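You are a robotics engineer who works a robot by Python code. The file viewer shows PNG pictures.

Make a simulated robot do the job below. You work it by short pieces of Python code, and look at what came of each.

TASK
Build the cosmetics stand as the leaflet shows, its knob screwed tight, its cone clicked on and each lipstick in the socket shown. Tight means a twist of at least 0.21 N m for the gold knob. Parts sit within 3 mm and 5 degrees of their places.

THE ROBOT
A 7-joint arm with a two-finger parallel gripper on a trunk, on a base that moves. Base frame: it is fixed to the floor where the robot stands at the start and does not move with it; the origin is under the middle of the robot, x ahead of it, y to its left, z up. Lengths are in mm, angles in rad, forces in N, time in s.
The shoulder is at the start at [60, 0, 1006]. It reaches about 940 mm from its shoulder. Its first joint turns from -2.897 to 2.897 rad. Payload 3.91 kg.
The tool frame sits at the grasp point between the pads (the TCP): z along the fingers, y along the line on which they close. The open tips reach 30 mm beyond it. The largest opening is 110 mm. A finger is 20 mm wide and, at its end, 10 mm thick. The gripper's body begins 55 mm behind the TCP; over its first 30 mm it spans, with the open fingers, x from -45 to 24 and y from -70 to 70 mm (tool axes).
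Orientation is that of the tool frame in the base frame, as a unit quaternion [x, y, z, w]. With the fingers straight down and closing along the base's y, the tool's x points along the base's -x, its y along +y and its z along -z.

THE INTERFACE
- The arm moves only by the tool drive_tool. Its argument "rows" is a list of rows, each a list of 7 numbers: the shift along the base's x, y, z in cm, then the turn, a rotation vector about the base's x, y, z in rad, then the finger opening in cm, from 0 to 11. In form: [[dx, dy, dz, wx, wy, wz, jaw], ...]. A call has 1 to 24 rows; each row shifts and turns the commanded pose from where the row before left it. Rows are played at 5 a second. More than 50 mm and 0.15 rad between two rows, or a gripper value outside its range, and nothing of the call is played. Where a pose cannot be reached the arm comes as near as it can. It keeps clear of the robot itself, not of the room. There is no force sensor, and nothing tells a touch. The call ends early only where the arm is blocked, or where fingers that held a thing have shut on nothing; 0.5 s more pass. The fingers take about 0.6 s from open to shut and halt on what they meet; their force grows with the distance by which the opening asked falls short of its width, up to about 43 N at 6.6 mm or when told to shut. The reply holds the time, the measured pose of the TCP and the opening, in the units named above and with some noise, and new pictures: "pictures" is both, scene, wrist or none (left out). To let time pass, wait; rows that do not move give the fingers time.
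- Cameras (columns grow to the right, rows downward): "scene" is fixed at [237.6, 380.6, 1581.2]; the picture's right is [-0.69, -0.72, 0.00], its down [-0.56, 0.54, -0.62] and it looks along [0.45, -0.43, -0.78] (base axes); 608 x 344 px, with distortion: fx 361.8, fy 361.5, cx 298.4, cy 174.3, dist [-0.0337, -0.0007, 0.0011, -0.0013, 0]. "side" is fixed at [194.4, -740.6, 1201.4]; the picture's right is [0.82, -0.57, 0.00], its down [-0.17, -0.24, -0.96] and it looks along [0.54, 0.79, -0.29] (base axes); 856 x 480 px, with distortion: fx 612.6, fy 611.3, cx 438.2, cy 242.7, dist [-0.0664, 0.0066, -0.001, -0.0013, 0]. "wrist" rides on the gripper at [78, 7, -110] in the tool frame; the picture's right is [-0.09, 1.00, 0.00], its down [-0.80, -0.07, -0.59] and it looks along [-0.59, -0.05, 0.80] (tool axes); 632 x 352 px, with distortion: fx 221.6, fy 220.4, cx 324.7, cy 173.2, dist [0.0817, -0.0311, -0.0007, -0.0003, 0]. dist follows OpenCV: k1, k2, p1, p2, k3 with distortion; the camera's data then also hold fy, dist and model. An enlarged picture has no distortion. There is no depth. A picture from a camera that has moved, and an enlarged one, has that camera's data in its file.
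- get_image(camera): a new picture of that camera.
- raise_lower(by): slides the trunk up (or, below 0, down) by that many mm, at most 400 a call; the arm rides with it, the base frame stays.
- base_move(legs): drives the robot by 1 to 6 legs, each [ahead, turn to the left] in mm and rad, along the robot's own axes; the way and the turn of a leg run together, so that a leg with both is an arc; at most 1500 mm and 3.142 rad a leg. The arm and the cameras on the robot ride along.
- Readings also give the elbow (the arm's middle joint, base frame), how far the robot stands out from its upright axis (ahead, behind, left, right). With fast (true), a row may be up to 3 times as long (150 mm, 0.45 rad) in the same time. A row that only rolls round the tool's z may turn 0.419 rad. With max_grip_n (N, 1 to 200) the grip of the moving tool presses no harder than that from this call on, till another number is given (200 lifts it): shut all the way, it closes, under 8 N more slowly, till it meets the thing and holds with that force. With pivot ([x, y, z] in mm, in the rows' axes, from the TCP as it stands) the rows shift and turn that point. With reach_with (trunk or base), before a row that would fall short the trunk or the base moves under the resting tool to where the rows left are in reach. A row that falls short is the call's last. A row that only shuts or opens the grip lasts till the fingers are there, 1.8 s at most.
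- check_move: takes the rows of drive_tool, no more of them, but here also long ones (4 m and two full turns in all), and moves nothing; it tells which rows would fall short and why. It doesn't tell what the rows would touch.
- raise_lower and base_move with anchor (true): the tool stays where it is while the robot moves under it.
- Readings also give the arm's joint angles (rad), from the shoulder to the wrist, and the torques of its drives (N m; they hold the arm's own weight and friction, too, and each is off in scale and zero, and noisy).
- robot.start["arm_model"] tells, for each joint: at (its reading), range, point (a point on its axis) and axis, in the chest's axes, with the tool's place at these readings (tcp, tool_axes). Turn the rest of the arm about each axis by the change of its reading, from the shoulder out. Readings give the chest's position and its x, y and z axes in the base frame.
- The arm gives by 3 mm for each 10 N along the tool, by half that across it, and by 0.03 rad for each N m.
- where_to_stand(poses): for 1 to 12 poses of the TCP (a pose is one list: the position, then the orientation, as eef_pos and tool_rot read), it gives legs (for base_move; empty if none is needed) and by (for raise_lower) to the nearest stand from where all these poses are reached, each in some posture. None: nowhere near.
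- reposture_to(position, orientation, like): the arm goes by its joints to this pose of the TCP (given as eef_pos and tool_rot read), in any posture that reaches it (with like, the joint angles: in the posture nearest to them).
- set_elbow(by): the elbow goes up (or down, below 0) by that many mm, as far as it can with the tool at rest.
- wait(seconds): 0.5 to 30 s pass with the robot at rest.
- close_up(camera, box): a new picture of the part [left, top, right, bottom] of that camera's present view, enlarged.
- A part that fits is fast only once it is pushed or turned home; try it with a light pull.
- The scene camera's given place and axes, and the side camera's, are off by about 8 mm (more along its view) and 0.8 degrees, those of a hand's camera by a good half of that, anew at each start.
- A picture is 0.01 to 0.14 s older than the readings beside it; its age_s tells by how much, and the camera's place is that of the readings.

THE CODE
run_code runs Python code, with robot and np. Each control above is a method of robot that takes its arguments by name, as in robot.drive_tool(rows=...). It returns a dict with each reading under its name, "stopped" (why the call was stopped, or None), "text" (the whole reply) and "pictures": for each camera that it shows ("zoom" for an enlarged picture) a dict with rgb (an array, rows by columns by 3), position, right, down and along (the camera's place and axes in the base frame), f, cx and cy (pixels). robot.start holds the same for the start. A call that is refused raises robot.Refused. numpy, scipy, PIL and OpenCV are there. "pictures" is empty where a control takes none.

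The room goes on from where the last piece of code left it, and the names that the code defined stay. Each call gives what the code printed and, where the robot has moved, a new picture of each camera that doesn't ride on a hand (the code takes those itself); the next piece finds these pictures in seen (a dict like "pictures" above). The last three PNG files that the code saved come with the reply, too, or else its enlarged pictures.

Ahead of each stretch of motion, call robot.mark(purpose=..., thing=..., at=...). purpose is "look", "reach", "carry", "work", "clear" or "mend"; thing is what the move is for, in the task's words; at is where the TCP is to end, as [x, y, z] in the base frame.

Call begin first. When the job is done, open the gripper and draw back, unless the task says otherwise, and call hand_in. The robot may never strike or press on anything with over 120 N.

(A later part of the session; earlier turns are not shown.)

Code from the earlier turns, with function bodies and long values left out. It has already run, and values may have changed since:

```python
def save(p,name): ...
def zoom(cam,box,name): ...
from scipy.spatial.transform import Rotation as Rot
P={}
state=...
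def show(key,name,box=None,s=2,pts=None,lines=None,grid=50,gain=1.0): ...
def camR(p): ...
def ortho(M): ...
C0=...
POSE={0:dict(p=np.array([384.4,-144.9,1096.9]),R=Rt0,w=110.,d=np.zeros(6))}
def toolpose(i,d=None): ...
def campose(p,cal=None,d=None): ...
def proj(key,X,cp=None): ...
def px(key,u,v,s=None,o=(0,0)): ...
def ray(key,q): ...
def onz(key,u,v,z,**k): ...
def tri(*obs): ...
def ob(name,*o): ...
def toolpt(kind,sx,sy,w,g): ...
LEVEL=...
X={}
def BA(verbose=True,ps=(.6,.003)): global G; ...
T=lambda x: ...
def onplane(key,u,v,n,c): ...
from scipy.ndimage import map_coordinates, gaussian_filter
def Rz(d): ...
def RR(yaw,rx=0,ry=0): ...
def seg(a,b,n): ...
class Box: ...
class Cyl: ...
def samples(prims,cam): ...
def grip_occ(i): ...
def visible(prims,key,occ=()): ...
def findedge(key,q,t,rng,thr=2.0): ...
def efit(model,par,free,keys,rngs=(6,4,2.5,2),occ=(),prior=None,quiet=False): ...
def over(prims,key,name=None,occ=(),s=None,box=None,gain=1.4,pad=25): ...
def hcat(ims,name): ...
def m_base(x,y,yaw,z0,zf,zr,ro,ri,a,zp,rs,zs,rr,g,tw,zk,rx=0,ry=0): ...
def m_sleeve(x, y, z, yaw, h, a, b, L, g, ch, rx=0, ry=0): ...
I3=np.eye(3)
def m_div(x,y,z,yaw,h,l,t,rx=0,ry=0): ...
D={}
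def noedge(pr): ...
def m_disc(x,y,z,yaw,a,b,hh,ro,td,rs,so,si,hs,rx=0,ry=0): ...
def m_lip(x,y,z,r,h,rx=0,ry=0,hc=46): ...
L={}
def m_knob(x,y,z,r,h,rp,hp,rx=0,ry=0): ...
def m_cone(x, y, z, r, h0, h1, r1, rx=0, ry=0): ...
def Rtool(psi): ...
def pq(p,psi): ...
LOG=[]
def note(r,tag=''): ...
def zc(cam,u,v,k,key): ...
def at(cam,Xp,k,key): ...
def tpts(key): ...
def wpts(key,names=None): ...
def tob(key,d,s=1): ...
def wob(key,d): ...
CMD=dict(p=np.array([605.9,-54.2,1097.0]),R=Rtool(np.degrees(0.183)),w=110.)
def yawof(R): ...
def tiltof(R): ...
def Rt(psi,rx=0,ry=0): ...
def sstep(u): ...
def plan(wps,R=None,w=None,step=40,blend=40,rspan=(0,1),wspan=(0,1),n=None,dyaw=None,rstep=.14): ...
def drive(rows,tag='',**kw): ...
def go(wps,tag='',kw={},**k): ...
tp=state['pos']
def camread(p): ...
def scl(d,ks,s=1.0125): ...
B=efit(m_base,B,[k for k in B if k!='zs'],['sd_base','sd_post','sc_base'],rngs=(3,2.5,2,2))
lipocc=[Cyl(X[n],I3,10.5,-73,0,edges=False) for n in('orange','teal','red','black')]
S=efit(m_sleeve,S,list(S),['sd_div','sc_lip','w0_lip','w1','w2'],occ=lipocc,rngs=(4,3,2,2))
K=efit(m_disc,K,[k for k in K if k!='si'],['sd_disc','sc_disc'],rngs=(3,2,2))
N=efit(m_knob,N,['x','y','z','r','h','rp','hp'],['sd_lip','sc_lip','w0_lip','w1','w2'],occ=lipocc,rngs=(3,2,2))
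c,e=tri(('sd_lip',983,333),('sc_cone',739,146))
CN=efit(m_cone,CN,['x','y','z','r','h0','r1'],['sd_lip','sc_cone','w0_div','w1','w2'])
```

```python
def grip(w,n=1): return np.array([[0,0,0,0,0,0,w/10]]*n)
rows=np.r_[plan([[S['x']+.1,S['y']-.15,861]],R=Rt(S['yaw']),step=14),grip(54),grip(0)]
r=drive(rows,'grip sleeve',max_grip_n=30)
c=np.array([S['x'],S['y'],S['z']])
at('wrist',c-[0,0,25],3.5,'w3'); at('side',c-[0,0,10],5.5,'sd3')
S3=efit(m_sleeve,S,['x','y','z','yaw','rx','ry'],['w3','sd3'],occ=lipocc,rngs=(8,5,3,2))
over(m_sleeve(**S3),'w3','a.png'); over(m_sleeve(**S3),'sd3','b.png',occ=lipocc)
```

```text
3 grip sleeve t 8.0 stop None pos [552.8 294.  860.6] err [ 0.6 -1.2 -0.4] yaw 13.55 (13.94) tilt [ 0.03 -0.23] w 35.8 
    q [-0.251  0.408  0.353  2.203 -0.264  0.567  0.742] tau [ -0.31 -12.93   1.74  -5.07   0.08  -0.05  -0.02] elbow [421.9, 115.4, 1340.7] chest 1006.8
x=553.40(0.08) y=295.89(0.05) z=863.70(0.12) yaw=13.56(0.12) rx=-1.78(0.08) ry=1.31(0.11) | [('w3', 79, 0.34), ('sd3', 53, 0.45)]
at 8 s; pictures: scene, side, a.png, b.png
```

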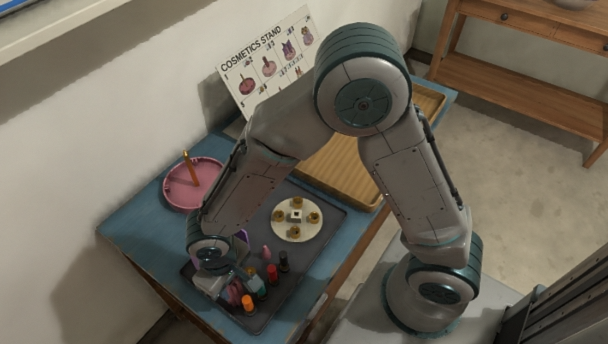

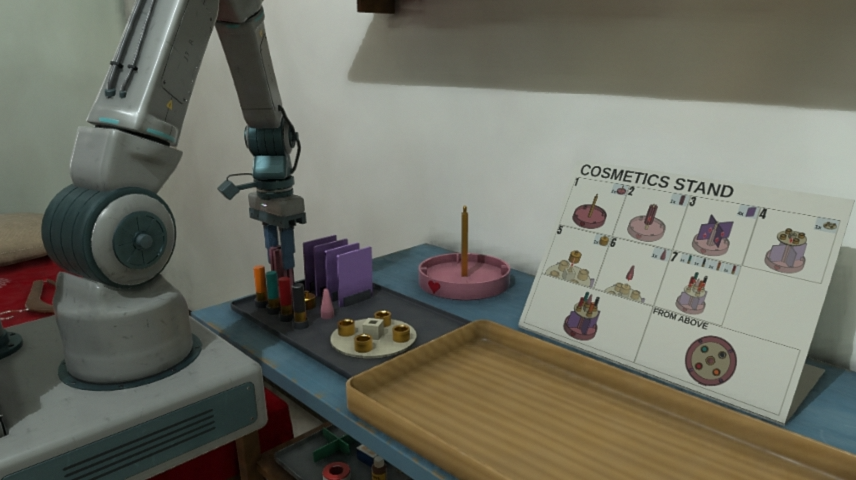

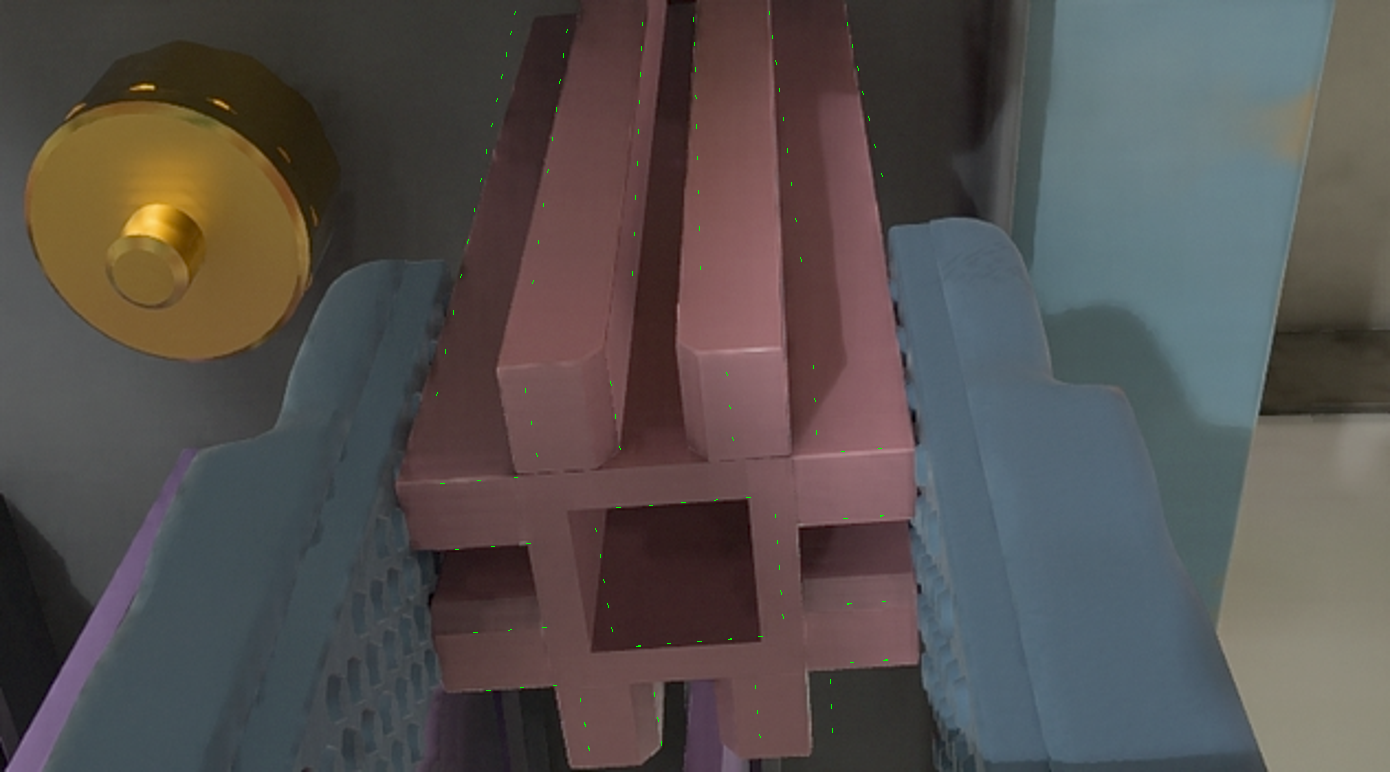

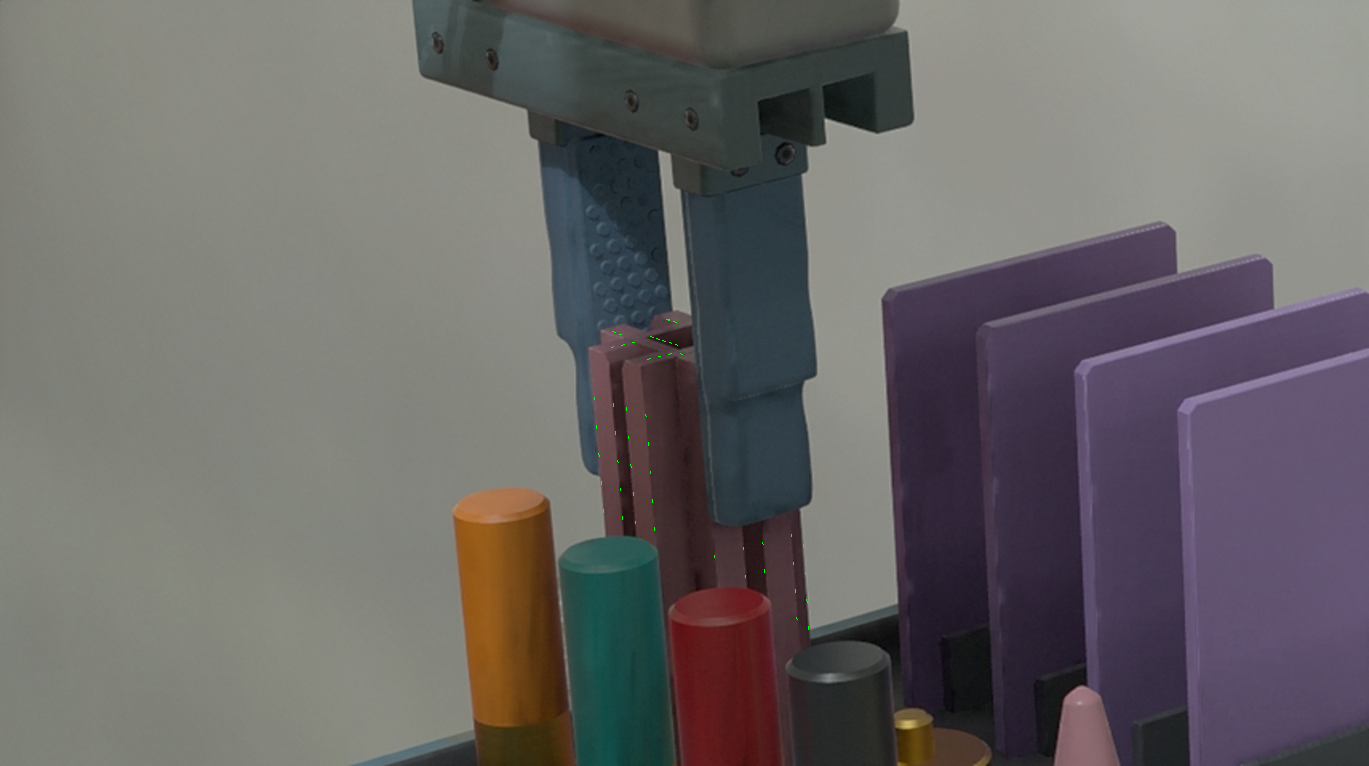

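```python
_note=note
def note(r,tag=''):
    i=_note(r,tag); q=POSE[i]; q['rp']=q['p'].copy(); q['rR']=q['R'].copy()
    q['d']=np.r_[(CMD['p']-q['p'])*.9,Rot.from_matrix(CMD['R']@q['R'].T).as_rotvec()*.6]
    return i
q=POSE[3]; q['d']=np.r_[(CMD['p']-q['p'])*.9,Rot.from_matrix(CMD['R']@q['R'].T).as_rotvec()*.6]
def coarse(model,par,keys,span=(2.4,2.4,2.4),st=.3,occ=()):
    g=np.stack(np.meshgrid(*[np.arange(-s,s+.01,st) if s else [0.] for s in span],indexing='ij'),-1).reshape(-1,3); sc=np.zeros(len(g)); pr=model(**par)
    for k in keys:
        p=P[k]; v,q,t=visible(pr,k,occ)
        if not v.any(): continue
        if 'sm' not in p: p['sm']=gaussian_filter(np.asarray(p['rgb']).astype(np.float32),(.6,.6,0))
        Q=samples(pr,campose(p)[0])[0][v]; q=q[v]; n=np.c_[-t[v,1],t[v,0]]
        J=np.stack([((proj(k,Q+e)-q)*n).sum(1) for e in np.eye(3)],1); off=J@g.T; m=np.ceil(np.abs(off).max())+2; s=np.arange(-m,m+.01,.5)
        pts=q[:,None]+s[None,:,None]*n[:,None]; f=np.stack([map_coordinates(p['sm'][...,c],[pts[...,1],pts[...,0]],order=1,mode='nearest') for c in range(3)],-1)
        gg=np.zeros(f.shape[:2]); gg[:,2:-2]=np.sqrt(np.minimum(np.linalg.norm(f[:,4:]-f[:,:-4],axis=2)/2,20))
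        sc+=np.take_along_axis(gg,np.round((off+m)*2).astype(int),1).sum(0)
    b=g[sc.argmax()]; return {**par,'x':par['x']+b[0],'y':par['y']+b[1],**({'z':par['z']+b[2]} if 'z' in par else {})}
POSE6=['x','y','z','yaw','rx','ry']
def track(model,par,keys,free=POSE6,occ=(),span=(2.4,2.4,2.4),**k):
    return efit(model,coarse(model,par,keys,span=span,occ=occ),[f for f in free if f in par],keys,occ=occ,rngs=(4,3,2,2),**k)
def toT(par): return np.array([par['x'],par['y'],par['z']]),RR(par.get('yaw',0),par['rx'],par['ry'])
def fromT(par,c,R):
    z=R[:,2]; rx,ry=np.degrees([-z[1],z[0]]); M=RR(0,rx,ry).T@R; o={**par,'x':c[0],'y':c[1],'z':c[2],'rx':rx,'ry':ry}
    if 'yaw' in par: o['yaw']=np.degrees(np.arctan2(M[1,0],M[0,0]))
    return o
def inhand(par): c,R=toT(par); return CMD['R'].T@(c-CMD['p']),CMD['R'].T@R
def held(par,H): return fromT(par,CMD['p']+CMD['R']@H[0],CMD['R']@H[1])
S3=track(m_sleeve,S,['w3','sd3'],occ=lipocc); H=inhand(S3); print(H[0])
PX,PY,PYAW=B['x'],B['y'],B['yaw']
rows=plan([[*CMD['p'][:2],1024],[PX,PY,1024]],R=Rt(PYAW-90),blend=[(70,110)],rspan=(.22,.92),step=34)
print(len(rows),robot.check_move(rows=rows.tolist())['text'])
robot.mark(purpose='carry',thing='pink column of the cosmetics stand',at=[PX,PY,873])
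r=drive(rows,'sleeve over post')
```

```text
x=552.66(0.05) y=295.19(0.01) z=865.15(0.07) yaw=14.07(0.06) rx=0.36(0.05) ry=0.03(0.08) | [('w3', 183, 0.24), ('sd3', 59, 0.2)]
[-0.447 -0.115 -4.152]
18 every row is in reach
4 sleeve over post t 11.9 stop None pos [ 882.1  175.2 1021.1] err [ 1.2 -1.9 -2.9] yaw -30.27 (-30.29) tilt [0.03 0.11] w 35.8 
    q [ 0.035  0.761  0.168  1.002 -0.117  1.386  0.819] tau [ -0.46 -22.93   1.25  -7.79   0.    -0.09   0.01] elbow [546.4, 77.2, 1254.2] chest 1005.2
at 12 s; pictures: scene, side
```

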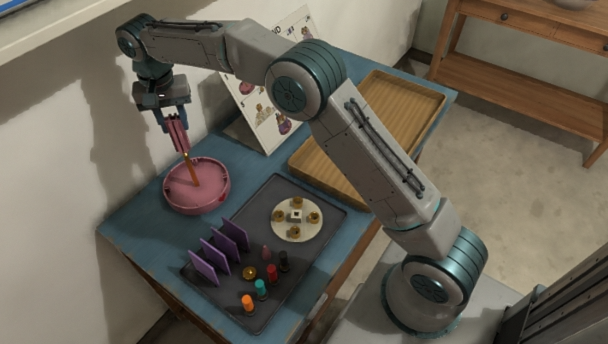

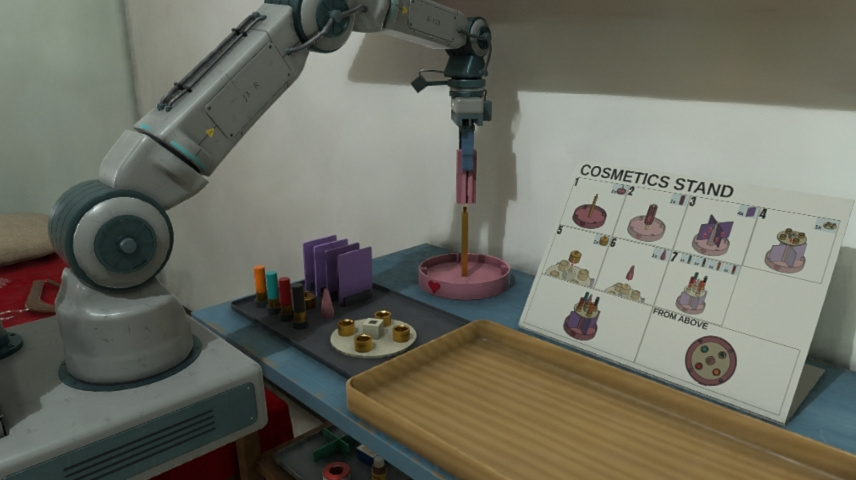

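```python
def snap(Xp,ks=6,kc=6,kw=0,Xw=None):
    i=state['i']; ky=['sd%d'%i,'sc%d'%i]; at('side',Xp,ks,ky[0]); at('scene',Xp,kc,ky[1])
    if kw: at('wrist',Xp if Xw is None else Xw,kw,'w%d'%i)
    return ky
def m_post(x,y,yaw,a,zp,rs,rx=0,ry=0):
    R=RR(yaw,rx,ry); c=np.array([x,y,900.])-R@[0,0,900.]
    return [Box(c,R,[-a/2,-a/2,800],[a/2,a/2,zp],n=(5,5,60)),Cyl(c,R,rs,zp,917,n=(0,0,8))]
ky=snap([PX,PY,965],5.5,6,3,[PX,PY,985])
S4=track(m_sleeve,held(S,H),ky,span=(3.6,3.6,4.5))
PO=efit(m_post,{k:B[k] for k in('x','y','yaw','a','zp','rs','rx','ry')},['x','y','yaw','a','rx','ry'],['sd_post','sc_base'],rngs=(2,2))
efit(m_post,PO,['x','y','a'],ky,rngs=(2,2),occ=noedge(m_sleeve(**S4)))
def axis_at(par,z): c,R=toT(par); return c+R[:,2]*(z-c[2])/R[2,2]
print('bottom',axis_at(S4,S4['z']-100)); Sw=track(m_sleeve,held(S,H),['w4']); print(inhand(Sw)[0])
pr=m_sleeve(**S4)+m_post(**PO)
hcat([over(pr,ky[0],box='auto',s=2.2),over(pr,ky[1],box='auto',s=3)],'a.png'); over(m_sleeve(**Sw),'w4','b.png')
```

```text
x=881.88(0.06) y=174.89(0.04) z=1025.78(0.06) yaw=-30.20(0.10) rx=0.28(0.04) ry=-0.09(0.05) | [('sd4', 156, 0.32), ('sc4', 223, 0.22)]
x=881.02(0.04) y=177.11(0.04) yaw=60.06(0.15) a=11.71(0.03) rx=-0.00(0.04) ry=0.11(0.04) | [('sd_post', 214, 0.11), ('sc_base', 210, 0.12)]
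x=881.03(0.04) y=177.12(0.03) a=11.66(0.05) | [('sd4', 66, 0.2), ('sc4', 92, 0.18)]
bottom [882.035 175.38  925.784]
x=882.09(0.10) y=176.13(0.08) z=1026.74(0.17) yaw=-30.07(0.08) rx=0.24(0.04) ry=0.01(0.04) | [('w4', 221, 0.26)]
[-1.503 -0.275 -2.742]
at 12 s; pictures: a.png, b.png
```

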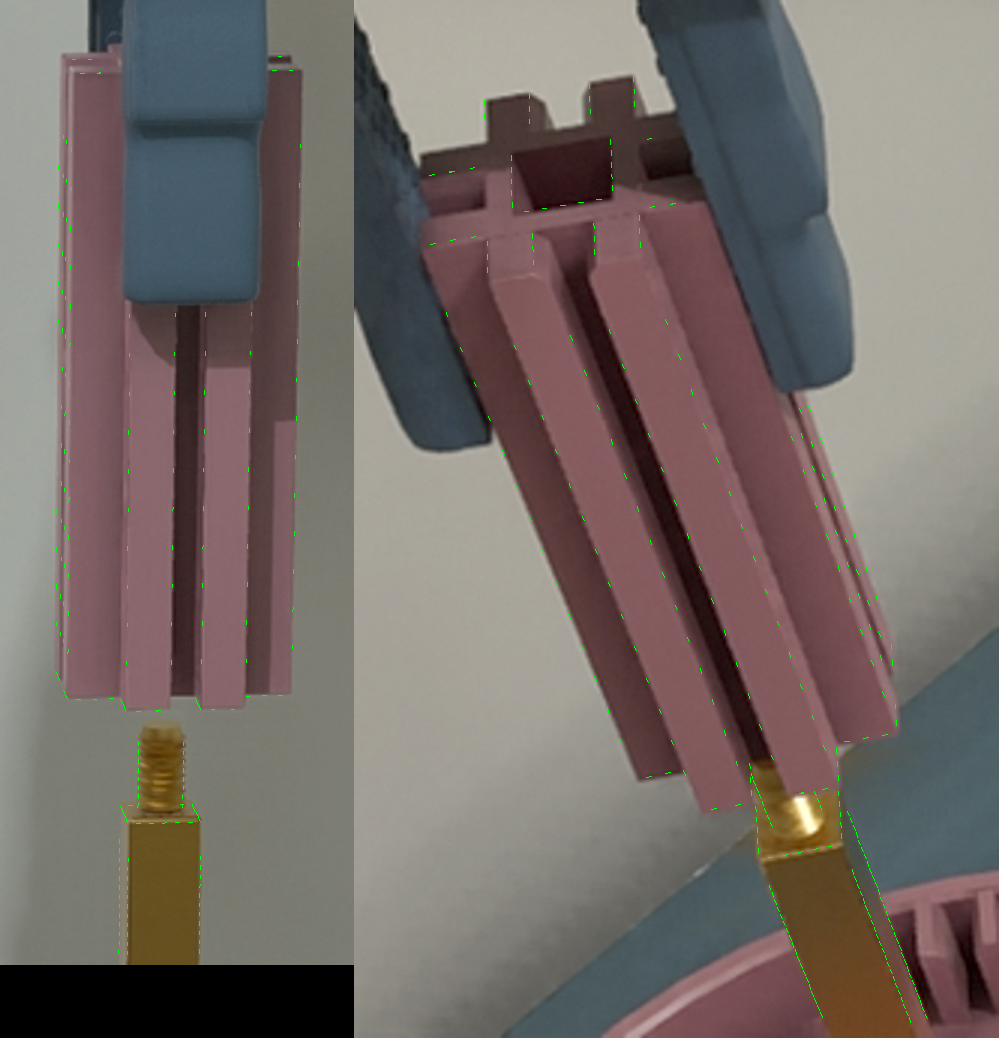

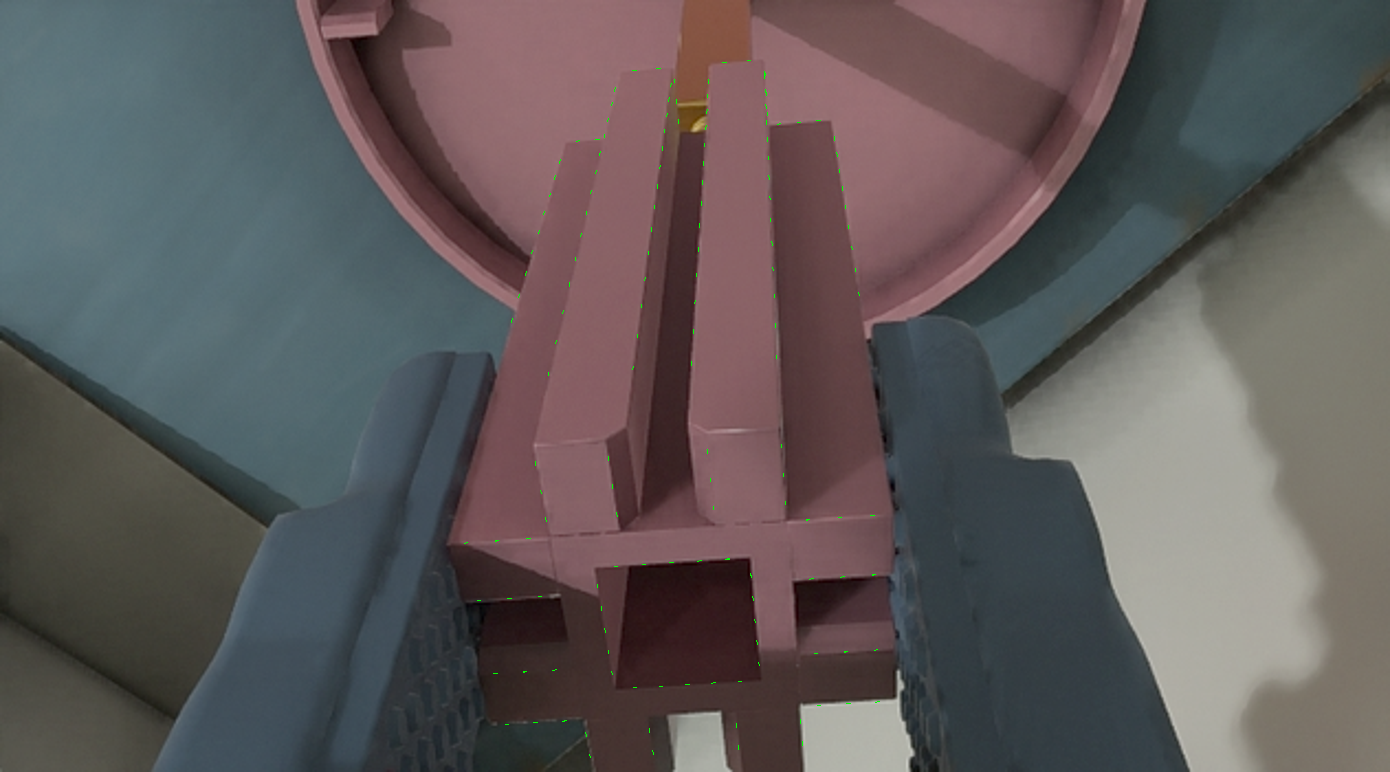

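```python
def target(par,c,yaw=None,rx=0,ry=0,kr=1.):
    c0,R0=toT(par); R1=RR(par.get('yaw',0) if yaw is None else yaw,rx,ry); dR=Rot.from_rotvec(Rot.from_matrix(R1@R0.T).as_rotvec()*kr).as_matrix()
    return np.asarray(c,float)+dR@(CMD['p']-c0),dR@CMD['R']
PX,PY=881.0,177.12
p,R=target(S4,[PX,PY,1007],PYAW-90,ry=.05)
r=go([p],R=R,step=7,tag='sleeve at shoulder')
def moved(par,i0):
    c,R=toT(par); p0,R0,_=POSE[i0]['cmd']; dR=CMD['R']@R0.T; return fromT(par,CMD['p']+dR@(c-p0),dR@R)
ky=snap([PX,PY,950],5.5,6)
S5=track(m_sleeve,moved(S4,4),ky); print('bottom',axis_at(S5,S5['z']-100))
pr=m_sleeve(**S5)+m_post(**PO)
hcat([over(pr,ky[0],box='auto',s=2.2),over(pr,ky[1],box='auto',s=3)],'a.png')
```

```text
5 sleeve at shoulder t 13.2 stop None pos [ 880.9  181.  1003.8] err [ 0.8  1.7 -1.4] yaw -30.02 (-30.37) tilt [-0.27  0.31] w 35.8 
    q [ 0.026  0.77   0.164  1.037 -0.12   1.349  0.829] tau [  0.01 -22.19   1.38  -8.27   0.12   0.03   0.  ] elbow [547.4, 81.7, 1250.2] chest 1005.2
x=880.46(0.06) y=179.21(0.04) z=1007.74(0.06) yaw=-30.09(0.11) rx=-0.23(0.03) ry=0.18(0.05) | [('sd5', 159, 0.37), ('sc5', 227, 0.21)]
bottom [880.145 178.815 907.74 ]
at 13 s; pictures: scene, side, a.png
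```

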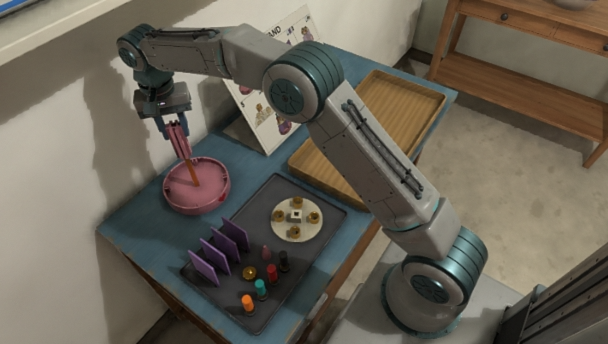

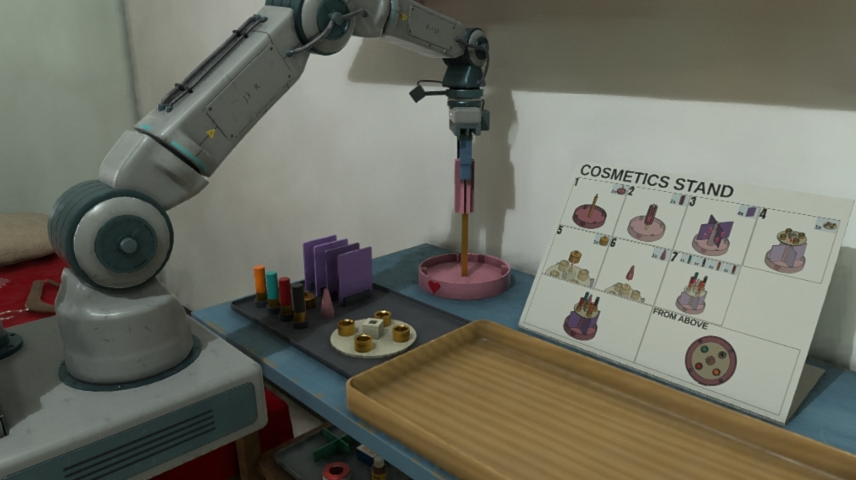

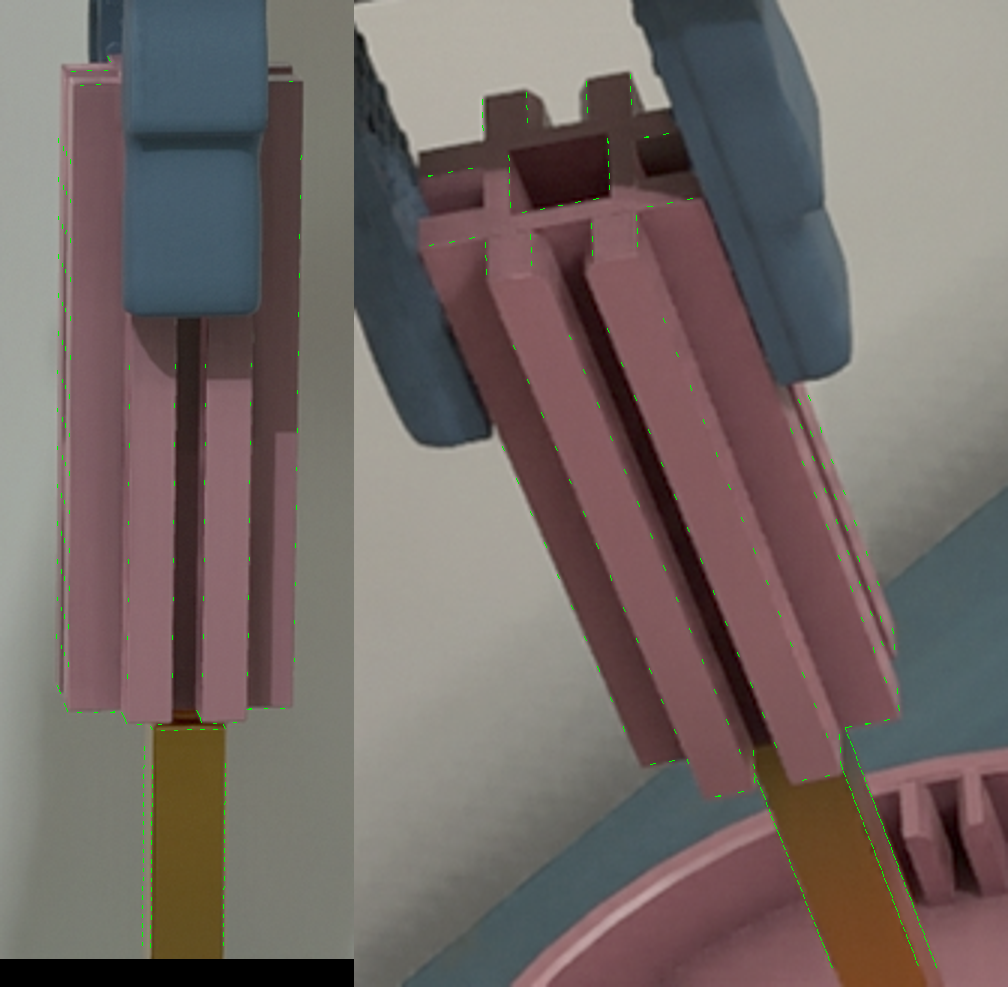

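```python
AM=robot.start['arm_model']
def fk(q,chest=None,axes=None):
    R=np.eye(3); t=np.zeros(3); ax=[];pt=[]
    for j in range(7):
        a=np.array(AM['axis'][j]); a=a/np.linalg.norm(a); p=np.array(AM['point'][j]); ax.append(R@a); pt.append(R@p+t)
        Rj=Rot.from_rotvec(a*(q[j]-AM['at'][j])).as_matrix(); t=R@(p-Rj@p)+t; R=R@Rj
    C=np.array(axes).T if axes is not None else Rz(10.51); c=np.array(chest) if chest is not None else np.array([200.5,19,1006.5])
    return c+C@(R@AM['tcp']+t),C@R@np.array(AM['tool_axes']).T,[C@a for a in ax],[c+C@p for p in pt]
for i,l in enumerate(LOG,1):
    p,R,_,_=fk(l['joint angles'],l['chest position'],l['chest axes'])
    print(i,l['chest position'],l['chest axes'][0],l['chest axes'][2],l['robot x, y, heading'],l['trunk travel left (down, up)'],'fk',p.round(1),'read',l['eef_pos'],'cmd',POSE[i]['cmd'][0].round(1) if POSE[i]['cmd'] else None)
at('side',[PX,PY,950],5.5,'t1'); at('scene',[PX,PY,950],6,'t2'); track(m_sleeve,S5,['t1','t2']);
at('wrist',[PX,PY,950],3,'w5'); print(camread(P['w5'])[0],camread(P['w4'])[0],camread(P['w3'])[0])
```

```text
1 [200.6, 18.9, 1006.8] [0.9833, 0.182, -0.0003] [0.0003, 0.0001, 1.0] [202.9, 21.7, 0.182] [-451.0, 159.0] fk [ 605.8  -53.6 1097.4] read [605.9, -54.0, 1097.0] cmd None
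2 [200.4, 19.0, 1006.8] [0.9832, 0.1825, -0.0001] [0.0001, 0.0002, 1.0] [203.0, 21.7, 0.182] [-451.0, 159.0] fk [552.2 295.7 909.9] read [553.4, 295.4, 908.0] cmd [552.7 294.  910. ]
3 [200.4, 18.9, 1006.8] [0.9832, 0.1825, 0.0] [0.0, 0.0002, 1.0] [203.0, 21.7, 0.182] [-451.0, 159.0] fk [551.2 295.3 861.2] read [552.8, 294.0, 860.6] cmd [552.2 295.2 861. ]
4 [200.2, 18.2, 1005.2] [0.9832, 0.1825, -0.0003] [0.0003, 0.0001, 1.0] [203.0, 21.7, 0.182] [-451.0, 159.0] fk [ 881.6  175.3 1022.5] read [882.1, 175.2, 1021.1] cmd [ 880.9  177.1 1024. ]
5 [200.1, 18.1, 1005.2] [0.9832, 0.1825, -0.0002] [0.0002, 0.0001, 1.0] [203.0, 21.7, 0.182] [-451.0, 159.0] fk [ 879.7  179.7 1004.5] read [880.9, 181.0, 1003.8] cmd [ 880.1  179.3 1005.2]
x=880.47(0.06) y=179.20(0.04) z=1007.74(0.06) yaw=-30.08(0.11) rx=-0.22(0.03) ry=0.18(0.05) | [('t1', 160, 0.35), ('t2', 226, 0.21)]
[ 879.518  179.803 1005.452] [ 881.778  176.096 1021.9  ] [550.973 294.997 860.918]
at 13 s; pictures: 071_zoom.png, 072_zoom.png, 073_zoom.png
```

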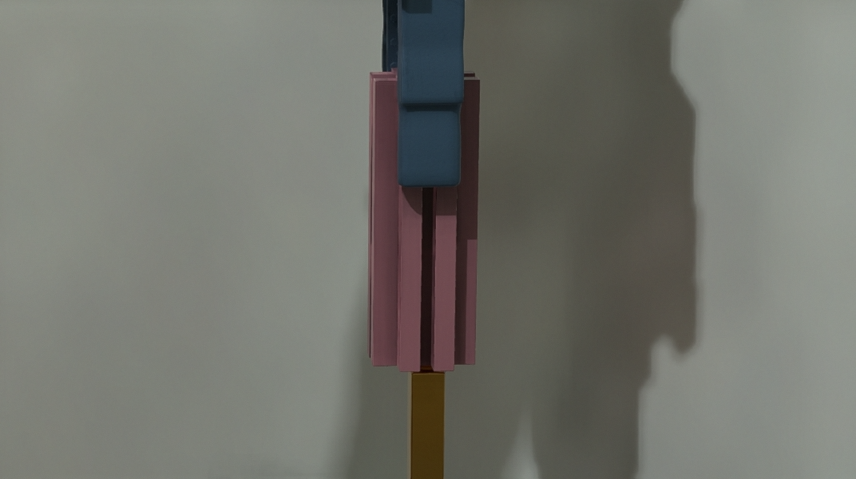

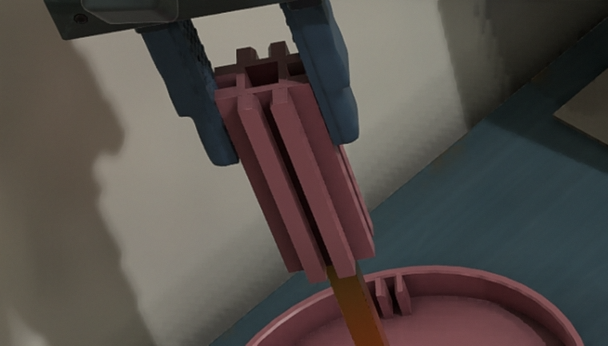

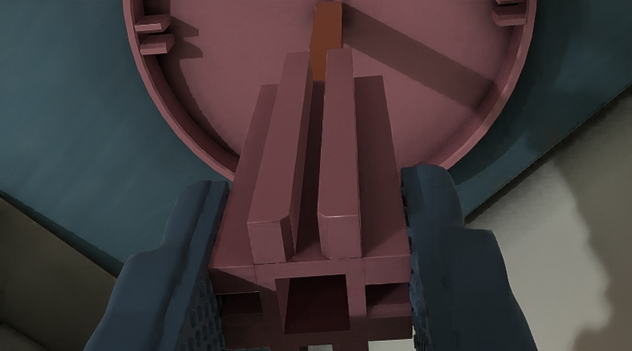

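```python
def look_sleeve(par,i0,zc_=950):
    ky=snap([PX,PY,zc_],5.5,6)
    s=track(m_sleeve,moved(par,i0),ky); print('bottom',axis_at(s,s['z']-100)-[PX,PY,0])
    pr=m_sleeve(**s)+m_post(**PO)
    hcat([over(pr,ky[0],box='auto',s=1.6),over(pr,ky[1],box='auto',s=2.2)],'a.png'); return s
b=axis_at(S5,S5['z']-100)
r=go([CMD['p']+[(PX-b[0])*.75,(PY-b[1])*.75,-2]],n=2,tag='centre')
S6=look_sleeve(S5,5)
```

```text
6 centre t 13.9 stop None pos [ 881.   179.4 1002.9] err [ 0.3  1.3 -0.3] yaw -30.02 (-30.37) tilt [-0.27  0.31] w 35.8 
    q [ 0.028  0.77   0.162  1.04  -0.12   1.346  0.827] tau [ -0.39 -22.06   1.3   -8.36   0.05   0.04   0.  ] elbow [548.1, 77.3, 1254.2] chest 1005.2
x=880.56(0.06) y=177.36(0.04) z=1006.53(0.06) yaw=-30.14(0.10) rx=-0.17(0.03) ry=0.21(0.05) | [('sd6', 163, 0.36), ('sc6', 226, 0.2)]
bottom [ -0.8    -0.055 906.532]
at 14 s; pictures: scene, side, a.png
```

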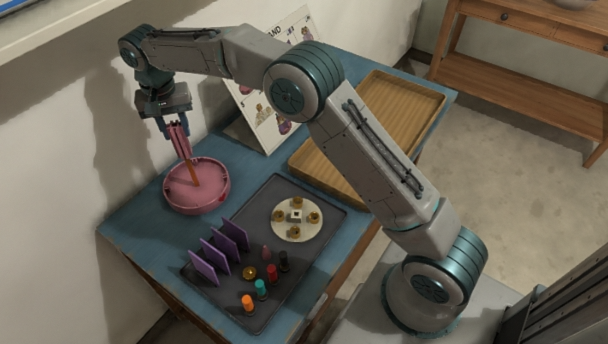

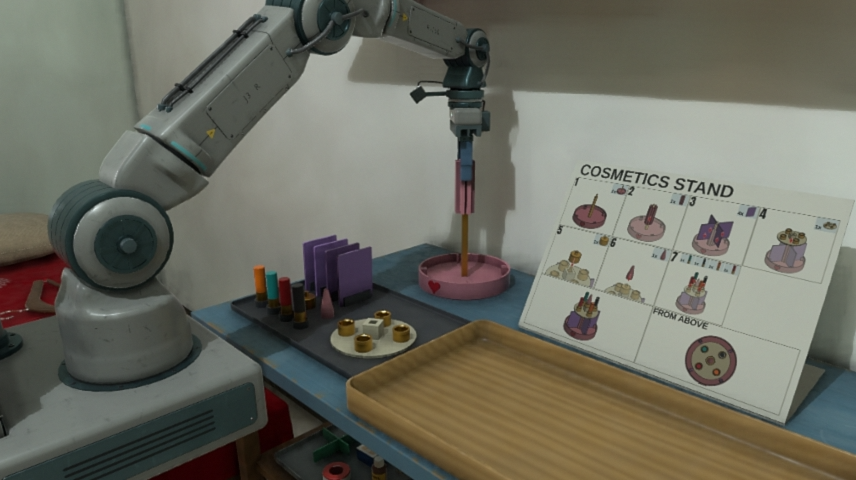

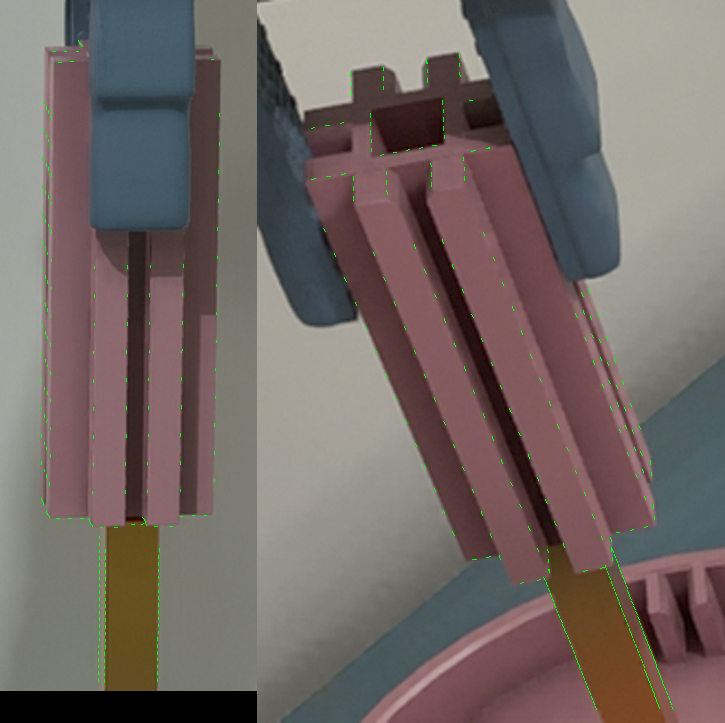

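```python
def force(i,j):
    # contact force on the tool at pose i, from the torque change against free pose j
    l=LOG[i-1]; p,R,ax,pt=fk(l['joint angles'],l['chest position'],l['chest axes'])
    J=np.array([np.cross(a,p-c)/1000 for a,c in zip(ax,pt)]); dt=POSE[i]['tau']-POSE[j]['tau']; W=1/np.array([.3,.6,.3,.3,.08,.08,.03])
    return -np.linalg.lstsq(J*W[:,None],dt*W,rcond=None)[0].round(1)
r=drive([[.05,.003,-.06,0,0,0,0],[.02,.002,-.1,0,0,0,0],[0,0,-.15,0,0,0,0],[0,0,-.2,0,0,0,0],[0,0,-.2,0,0,0,0]],'enter')
print(force(7,6)); S7=look_sleeve(S6,6,945)
```

```text
7 enter t 15.2 stop None pos [881.9 178.7 996.4] err [0.5 0.6 0.3] yaw -30.02 (-30.37) tilt [-0.27  0.31] w 35.8 
    q [ 0.028  0.78   0.162  1.044 -0.12   1.333  0.827] tau [ -0.14 -23.05   1.4   -7.86  -0.01  -0.13   0.03] elbow [547.6, 79.7, 1249.9] chest 1005.2
[-0.6  0.   0.3]
x=882.22(0.07) y=177.62(0.04) z=999.49(0.06) yaw=-30.19(0.11) rx=-0.17(0.04) ry=0.25(0.06) | [('sd7', 155, 0.37), ('sc7', 218, 0.23)]
bottom [  0.779   0.215 899.494]
at 15 s; pictures: scene, side, a.png
```

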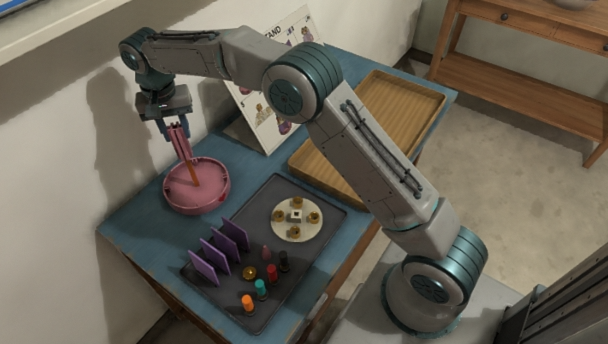

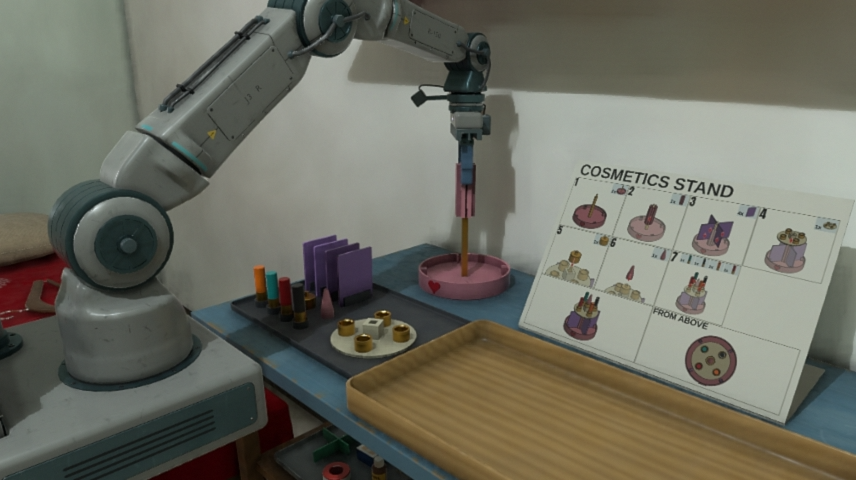

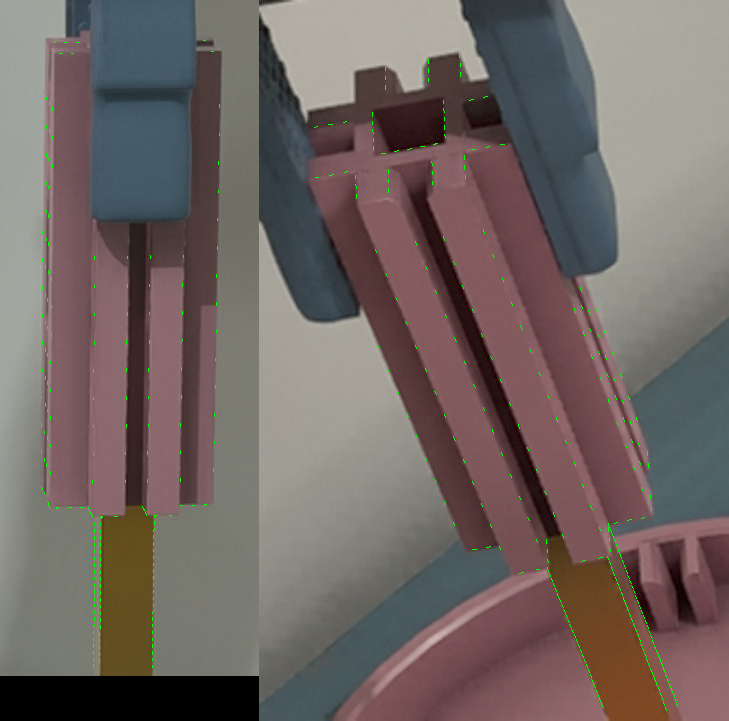

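```python
p=CMD['p'].copy()
r=go([p+[-.7,-.35,-8],p+[-.7,-.35,-124.2]],step=14,blend=3,tag='down')
print(force(8,7)); 
def look_base():
    global B,PX,PY,PYAW,PO
    i=state['i']; at('side',[PX,PY,800],5.5,'sdb%d'%i); at('scene',[PX,PY,800],4.8,'scb%d'%i); ky=['sdb%d'%i,'scb%d'%i]
    B=track(m_base,B,ky,free=['x','y','yaw','rx','ry'],span=(3,3,0),occ=OCC()); PX,PY,PYAW=B['x']+.05,B['y'],B['yaw']; PO.update(x=PX,y=PY); return ky
ky=snap([PX,PY,835],5.5,6); S8=track(m_sleeve,moved(S7,7),ky)
OCC=lambda:noedge(m_sleeve(**S8))
kb=look_base()
hcat([over(m_sleeve(**S8),ky[0],box='auto',s=1.6),over(m_base(**B),kb[1],box='auto',s=2.2,occ=OCC())],'a.png')
```

```text
8 down t 17.9 stop None pos [881.4 177.5 872.5] err [ 0.7 -0.3  0.6] yaw -30.02 (-30.37) tilt [-0.27  0.31] w 35.8 
    q [ 0.021  0.888  0.138  1.203 -0.126  1.065  0.838] tau [ -1.31 -21.56   1.31  -6.45   0.06  -0.36   0.05] elbow [572.5, 86.7, 1215.5] chest 1005.3
[-0.6 -1.1  4. ]
x=881.59(0.05) y=177.27(0.04) z=875.60(0.06) yaw=-30.20(0.11) rx=-0.11(0.04) ry=0.40(0.05) | [('sd8', 157, 0.33), ('sc8', 229, 0.14)]
x=880.94(0.02) y=177.13(0.02) yaw=59.70(0.04) rx=0.00(0.01) ry=0.03(0.02) | [('sdb8', 370, 0.14), ('scb8', 360, 0.3)]
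at 18 s; pictures: scene, side, a.png
```

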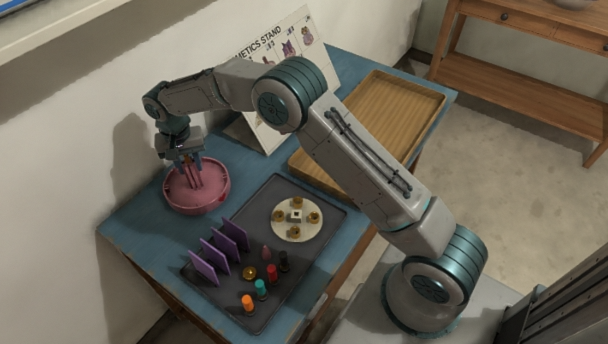

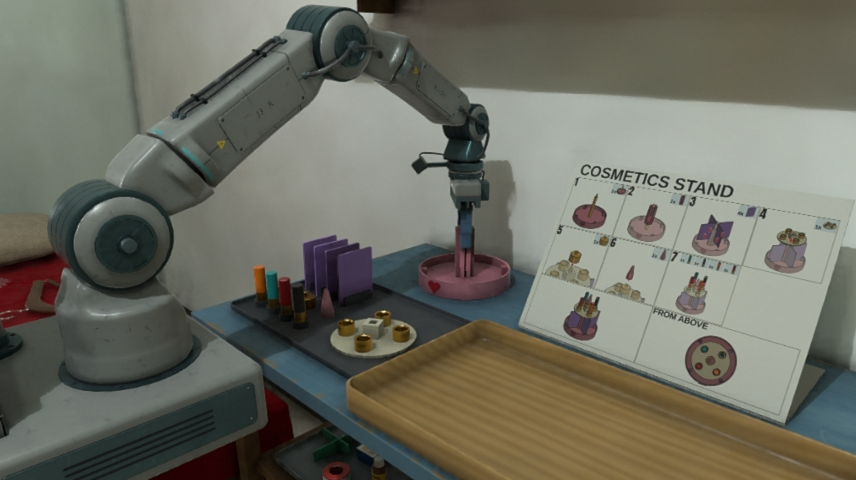

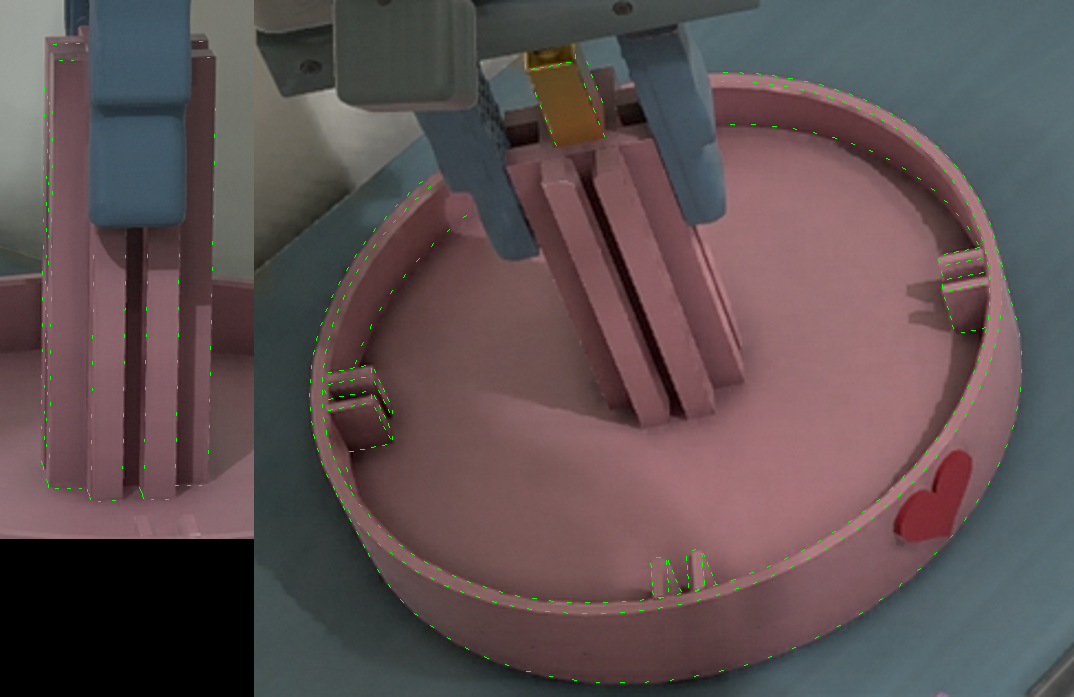

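```python
def divpick(i):
    a=axis_at(D[i],772.5); return np.array([a[0],a[1],863.])
def fl(p): return [round(float(v),1) for v in p]
robot.mark(purpose='clear',thing='pink column of the cosmetics stand',at=fl([PX,PY,885]))
drive(np.r_[grip(50),[[0,0,1.2,0,0,0,5]]],'release')
g=divpick(1); robot.mark(purpose='reach',thing='first purple divider',at=fl(g))
go([[*CMD['p'][:2],985],[g[0],g[1],960],[g[0],g[1],905]],R=Rt(10.63),w=17,blend=[(35,70),(90,40)],rspan=(.25,.85),wspan=(.35,.8),step=36,tag='above div1')
i=state['i']; at('wrist',[g[0]-20,g[1],850],3,'w%d'%i); at('side',g+[0,0,45],5.5,'sd%d'%i)
def handoff(model,par,key,occ=(),free=('x','y'),span=(3,3,0)):
    # where a known part seems to be from the hand camera -> how far the hand is off
    f=track(model,par,[key],free=list(free),occ=occ,span=span); e=np.array([par['x']-f['x'],par['y']-f['y'],0]); e=e+(toolpose(P[key]['pose'])[0]-CMD['p'])*[1,1,0]; print('hand is off by',e.round(2)); return e,f
def m_rack(x,y,z,ids,rx=0,ry=0): return [p for j in ids for p in m_div(**{**D[j],'x':D[j]['x']+x,'y':D[j]['y']+y,'z':D[j]['z']+z})]+m_knob(**{**N,'x':N['x']+x,'y':N['y']+y,'z':N['z']+z})+m_cone(**{**CN,'x':CN['x']+x,'y':CN['y']+y,'z':CN['z']+z})
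e,f=handoff(m_rack,dict(x=0,y=0,z=0,ids=(1,2)),'w%d'%i,free='xyz',span=(3,3,2)); over(m_rack(**f),'w%d'%i,'a.png')
ky=snap([PX,PY,835],5.5,6); SF=track(m_sleeve,S8,ky)
```

```text
9 release t 19.0 stop None pos [881.  177.8 883. ] err [ 0.3  0.  -0.9] yaw -30.02 (-30.37) tilt [-0.41  0.23] w 49.7 
    q [ 0.023  0.871  0.138  1.203 -0.124  1.08   0.836] tau [ -0.72 -22.37   1.37  -7.59   0.07   0.09   0.03] elbow [569.0, 84.1, 1222.7] chest 1005.2
10 above div1 t 22.5 stop None pos [653.6 206.1 902.7] err [-2.1 -0.  -2.3] yaw 10.44 (10.63) tilt [ 0.15 -0.33] w 16.7 
    q [ 0.045  0.387  0.333  2.053 -0.19   0.726  0.408] tau [ -0.3  -14.38   1.83  -5.61   0.14   0.09  -0.02] elbow [430.8, 68.4, 1345.6] chest 1005.0
x=1.43(0.04) y=1.29(0.02) z=1.24(0.18) | [('w10', 223, 0.4)]
hand is off by [-1.64 -1.29  0.  ]
x=880.87(0.04) y=177.29(0.05) z=875.73(0.04) yaw=-29.76(0.12) rx=-0.04(0.05) ry=-0.02(0.05) | [('sd10', 253, 0.27), ('sc10', 161, 0.31)]
at 22 s; pictures: scene, side, a.png
```

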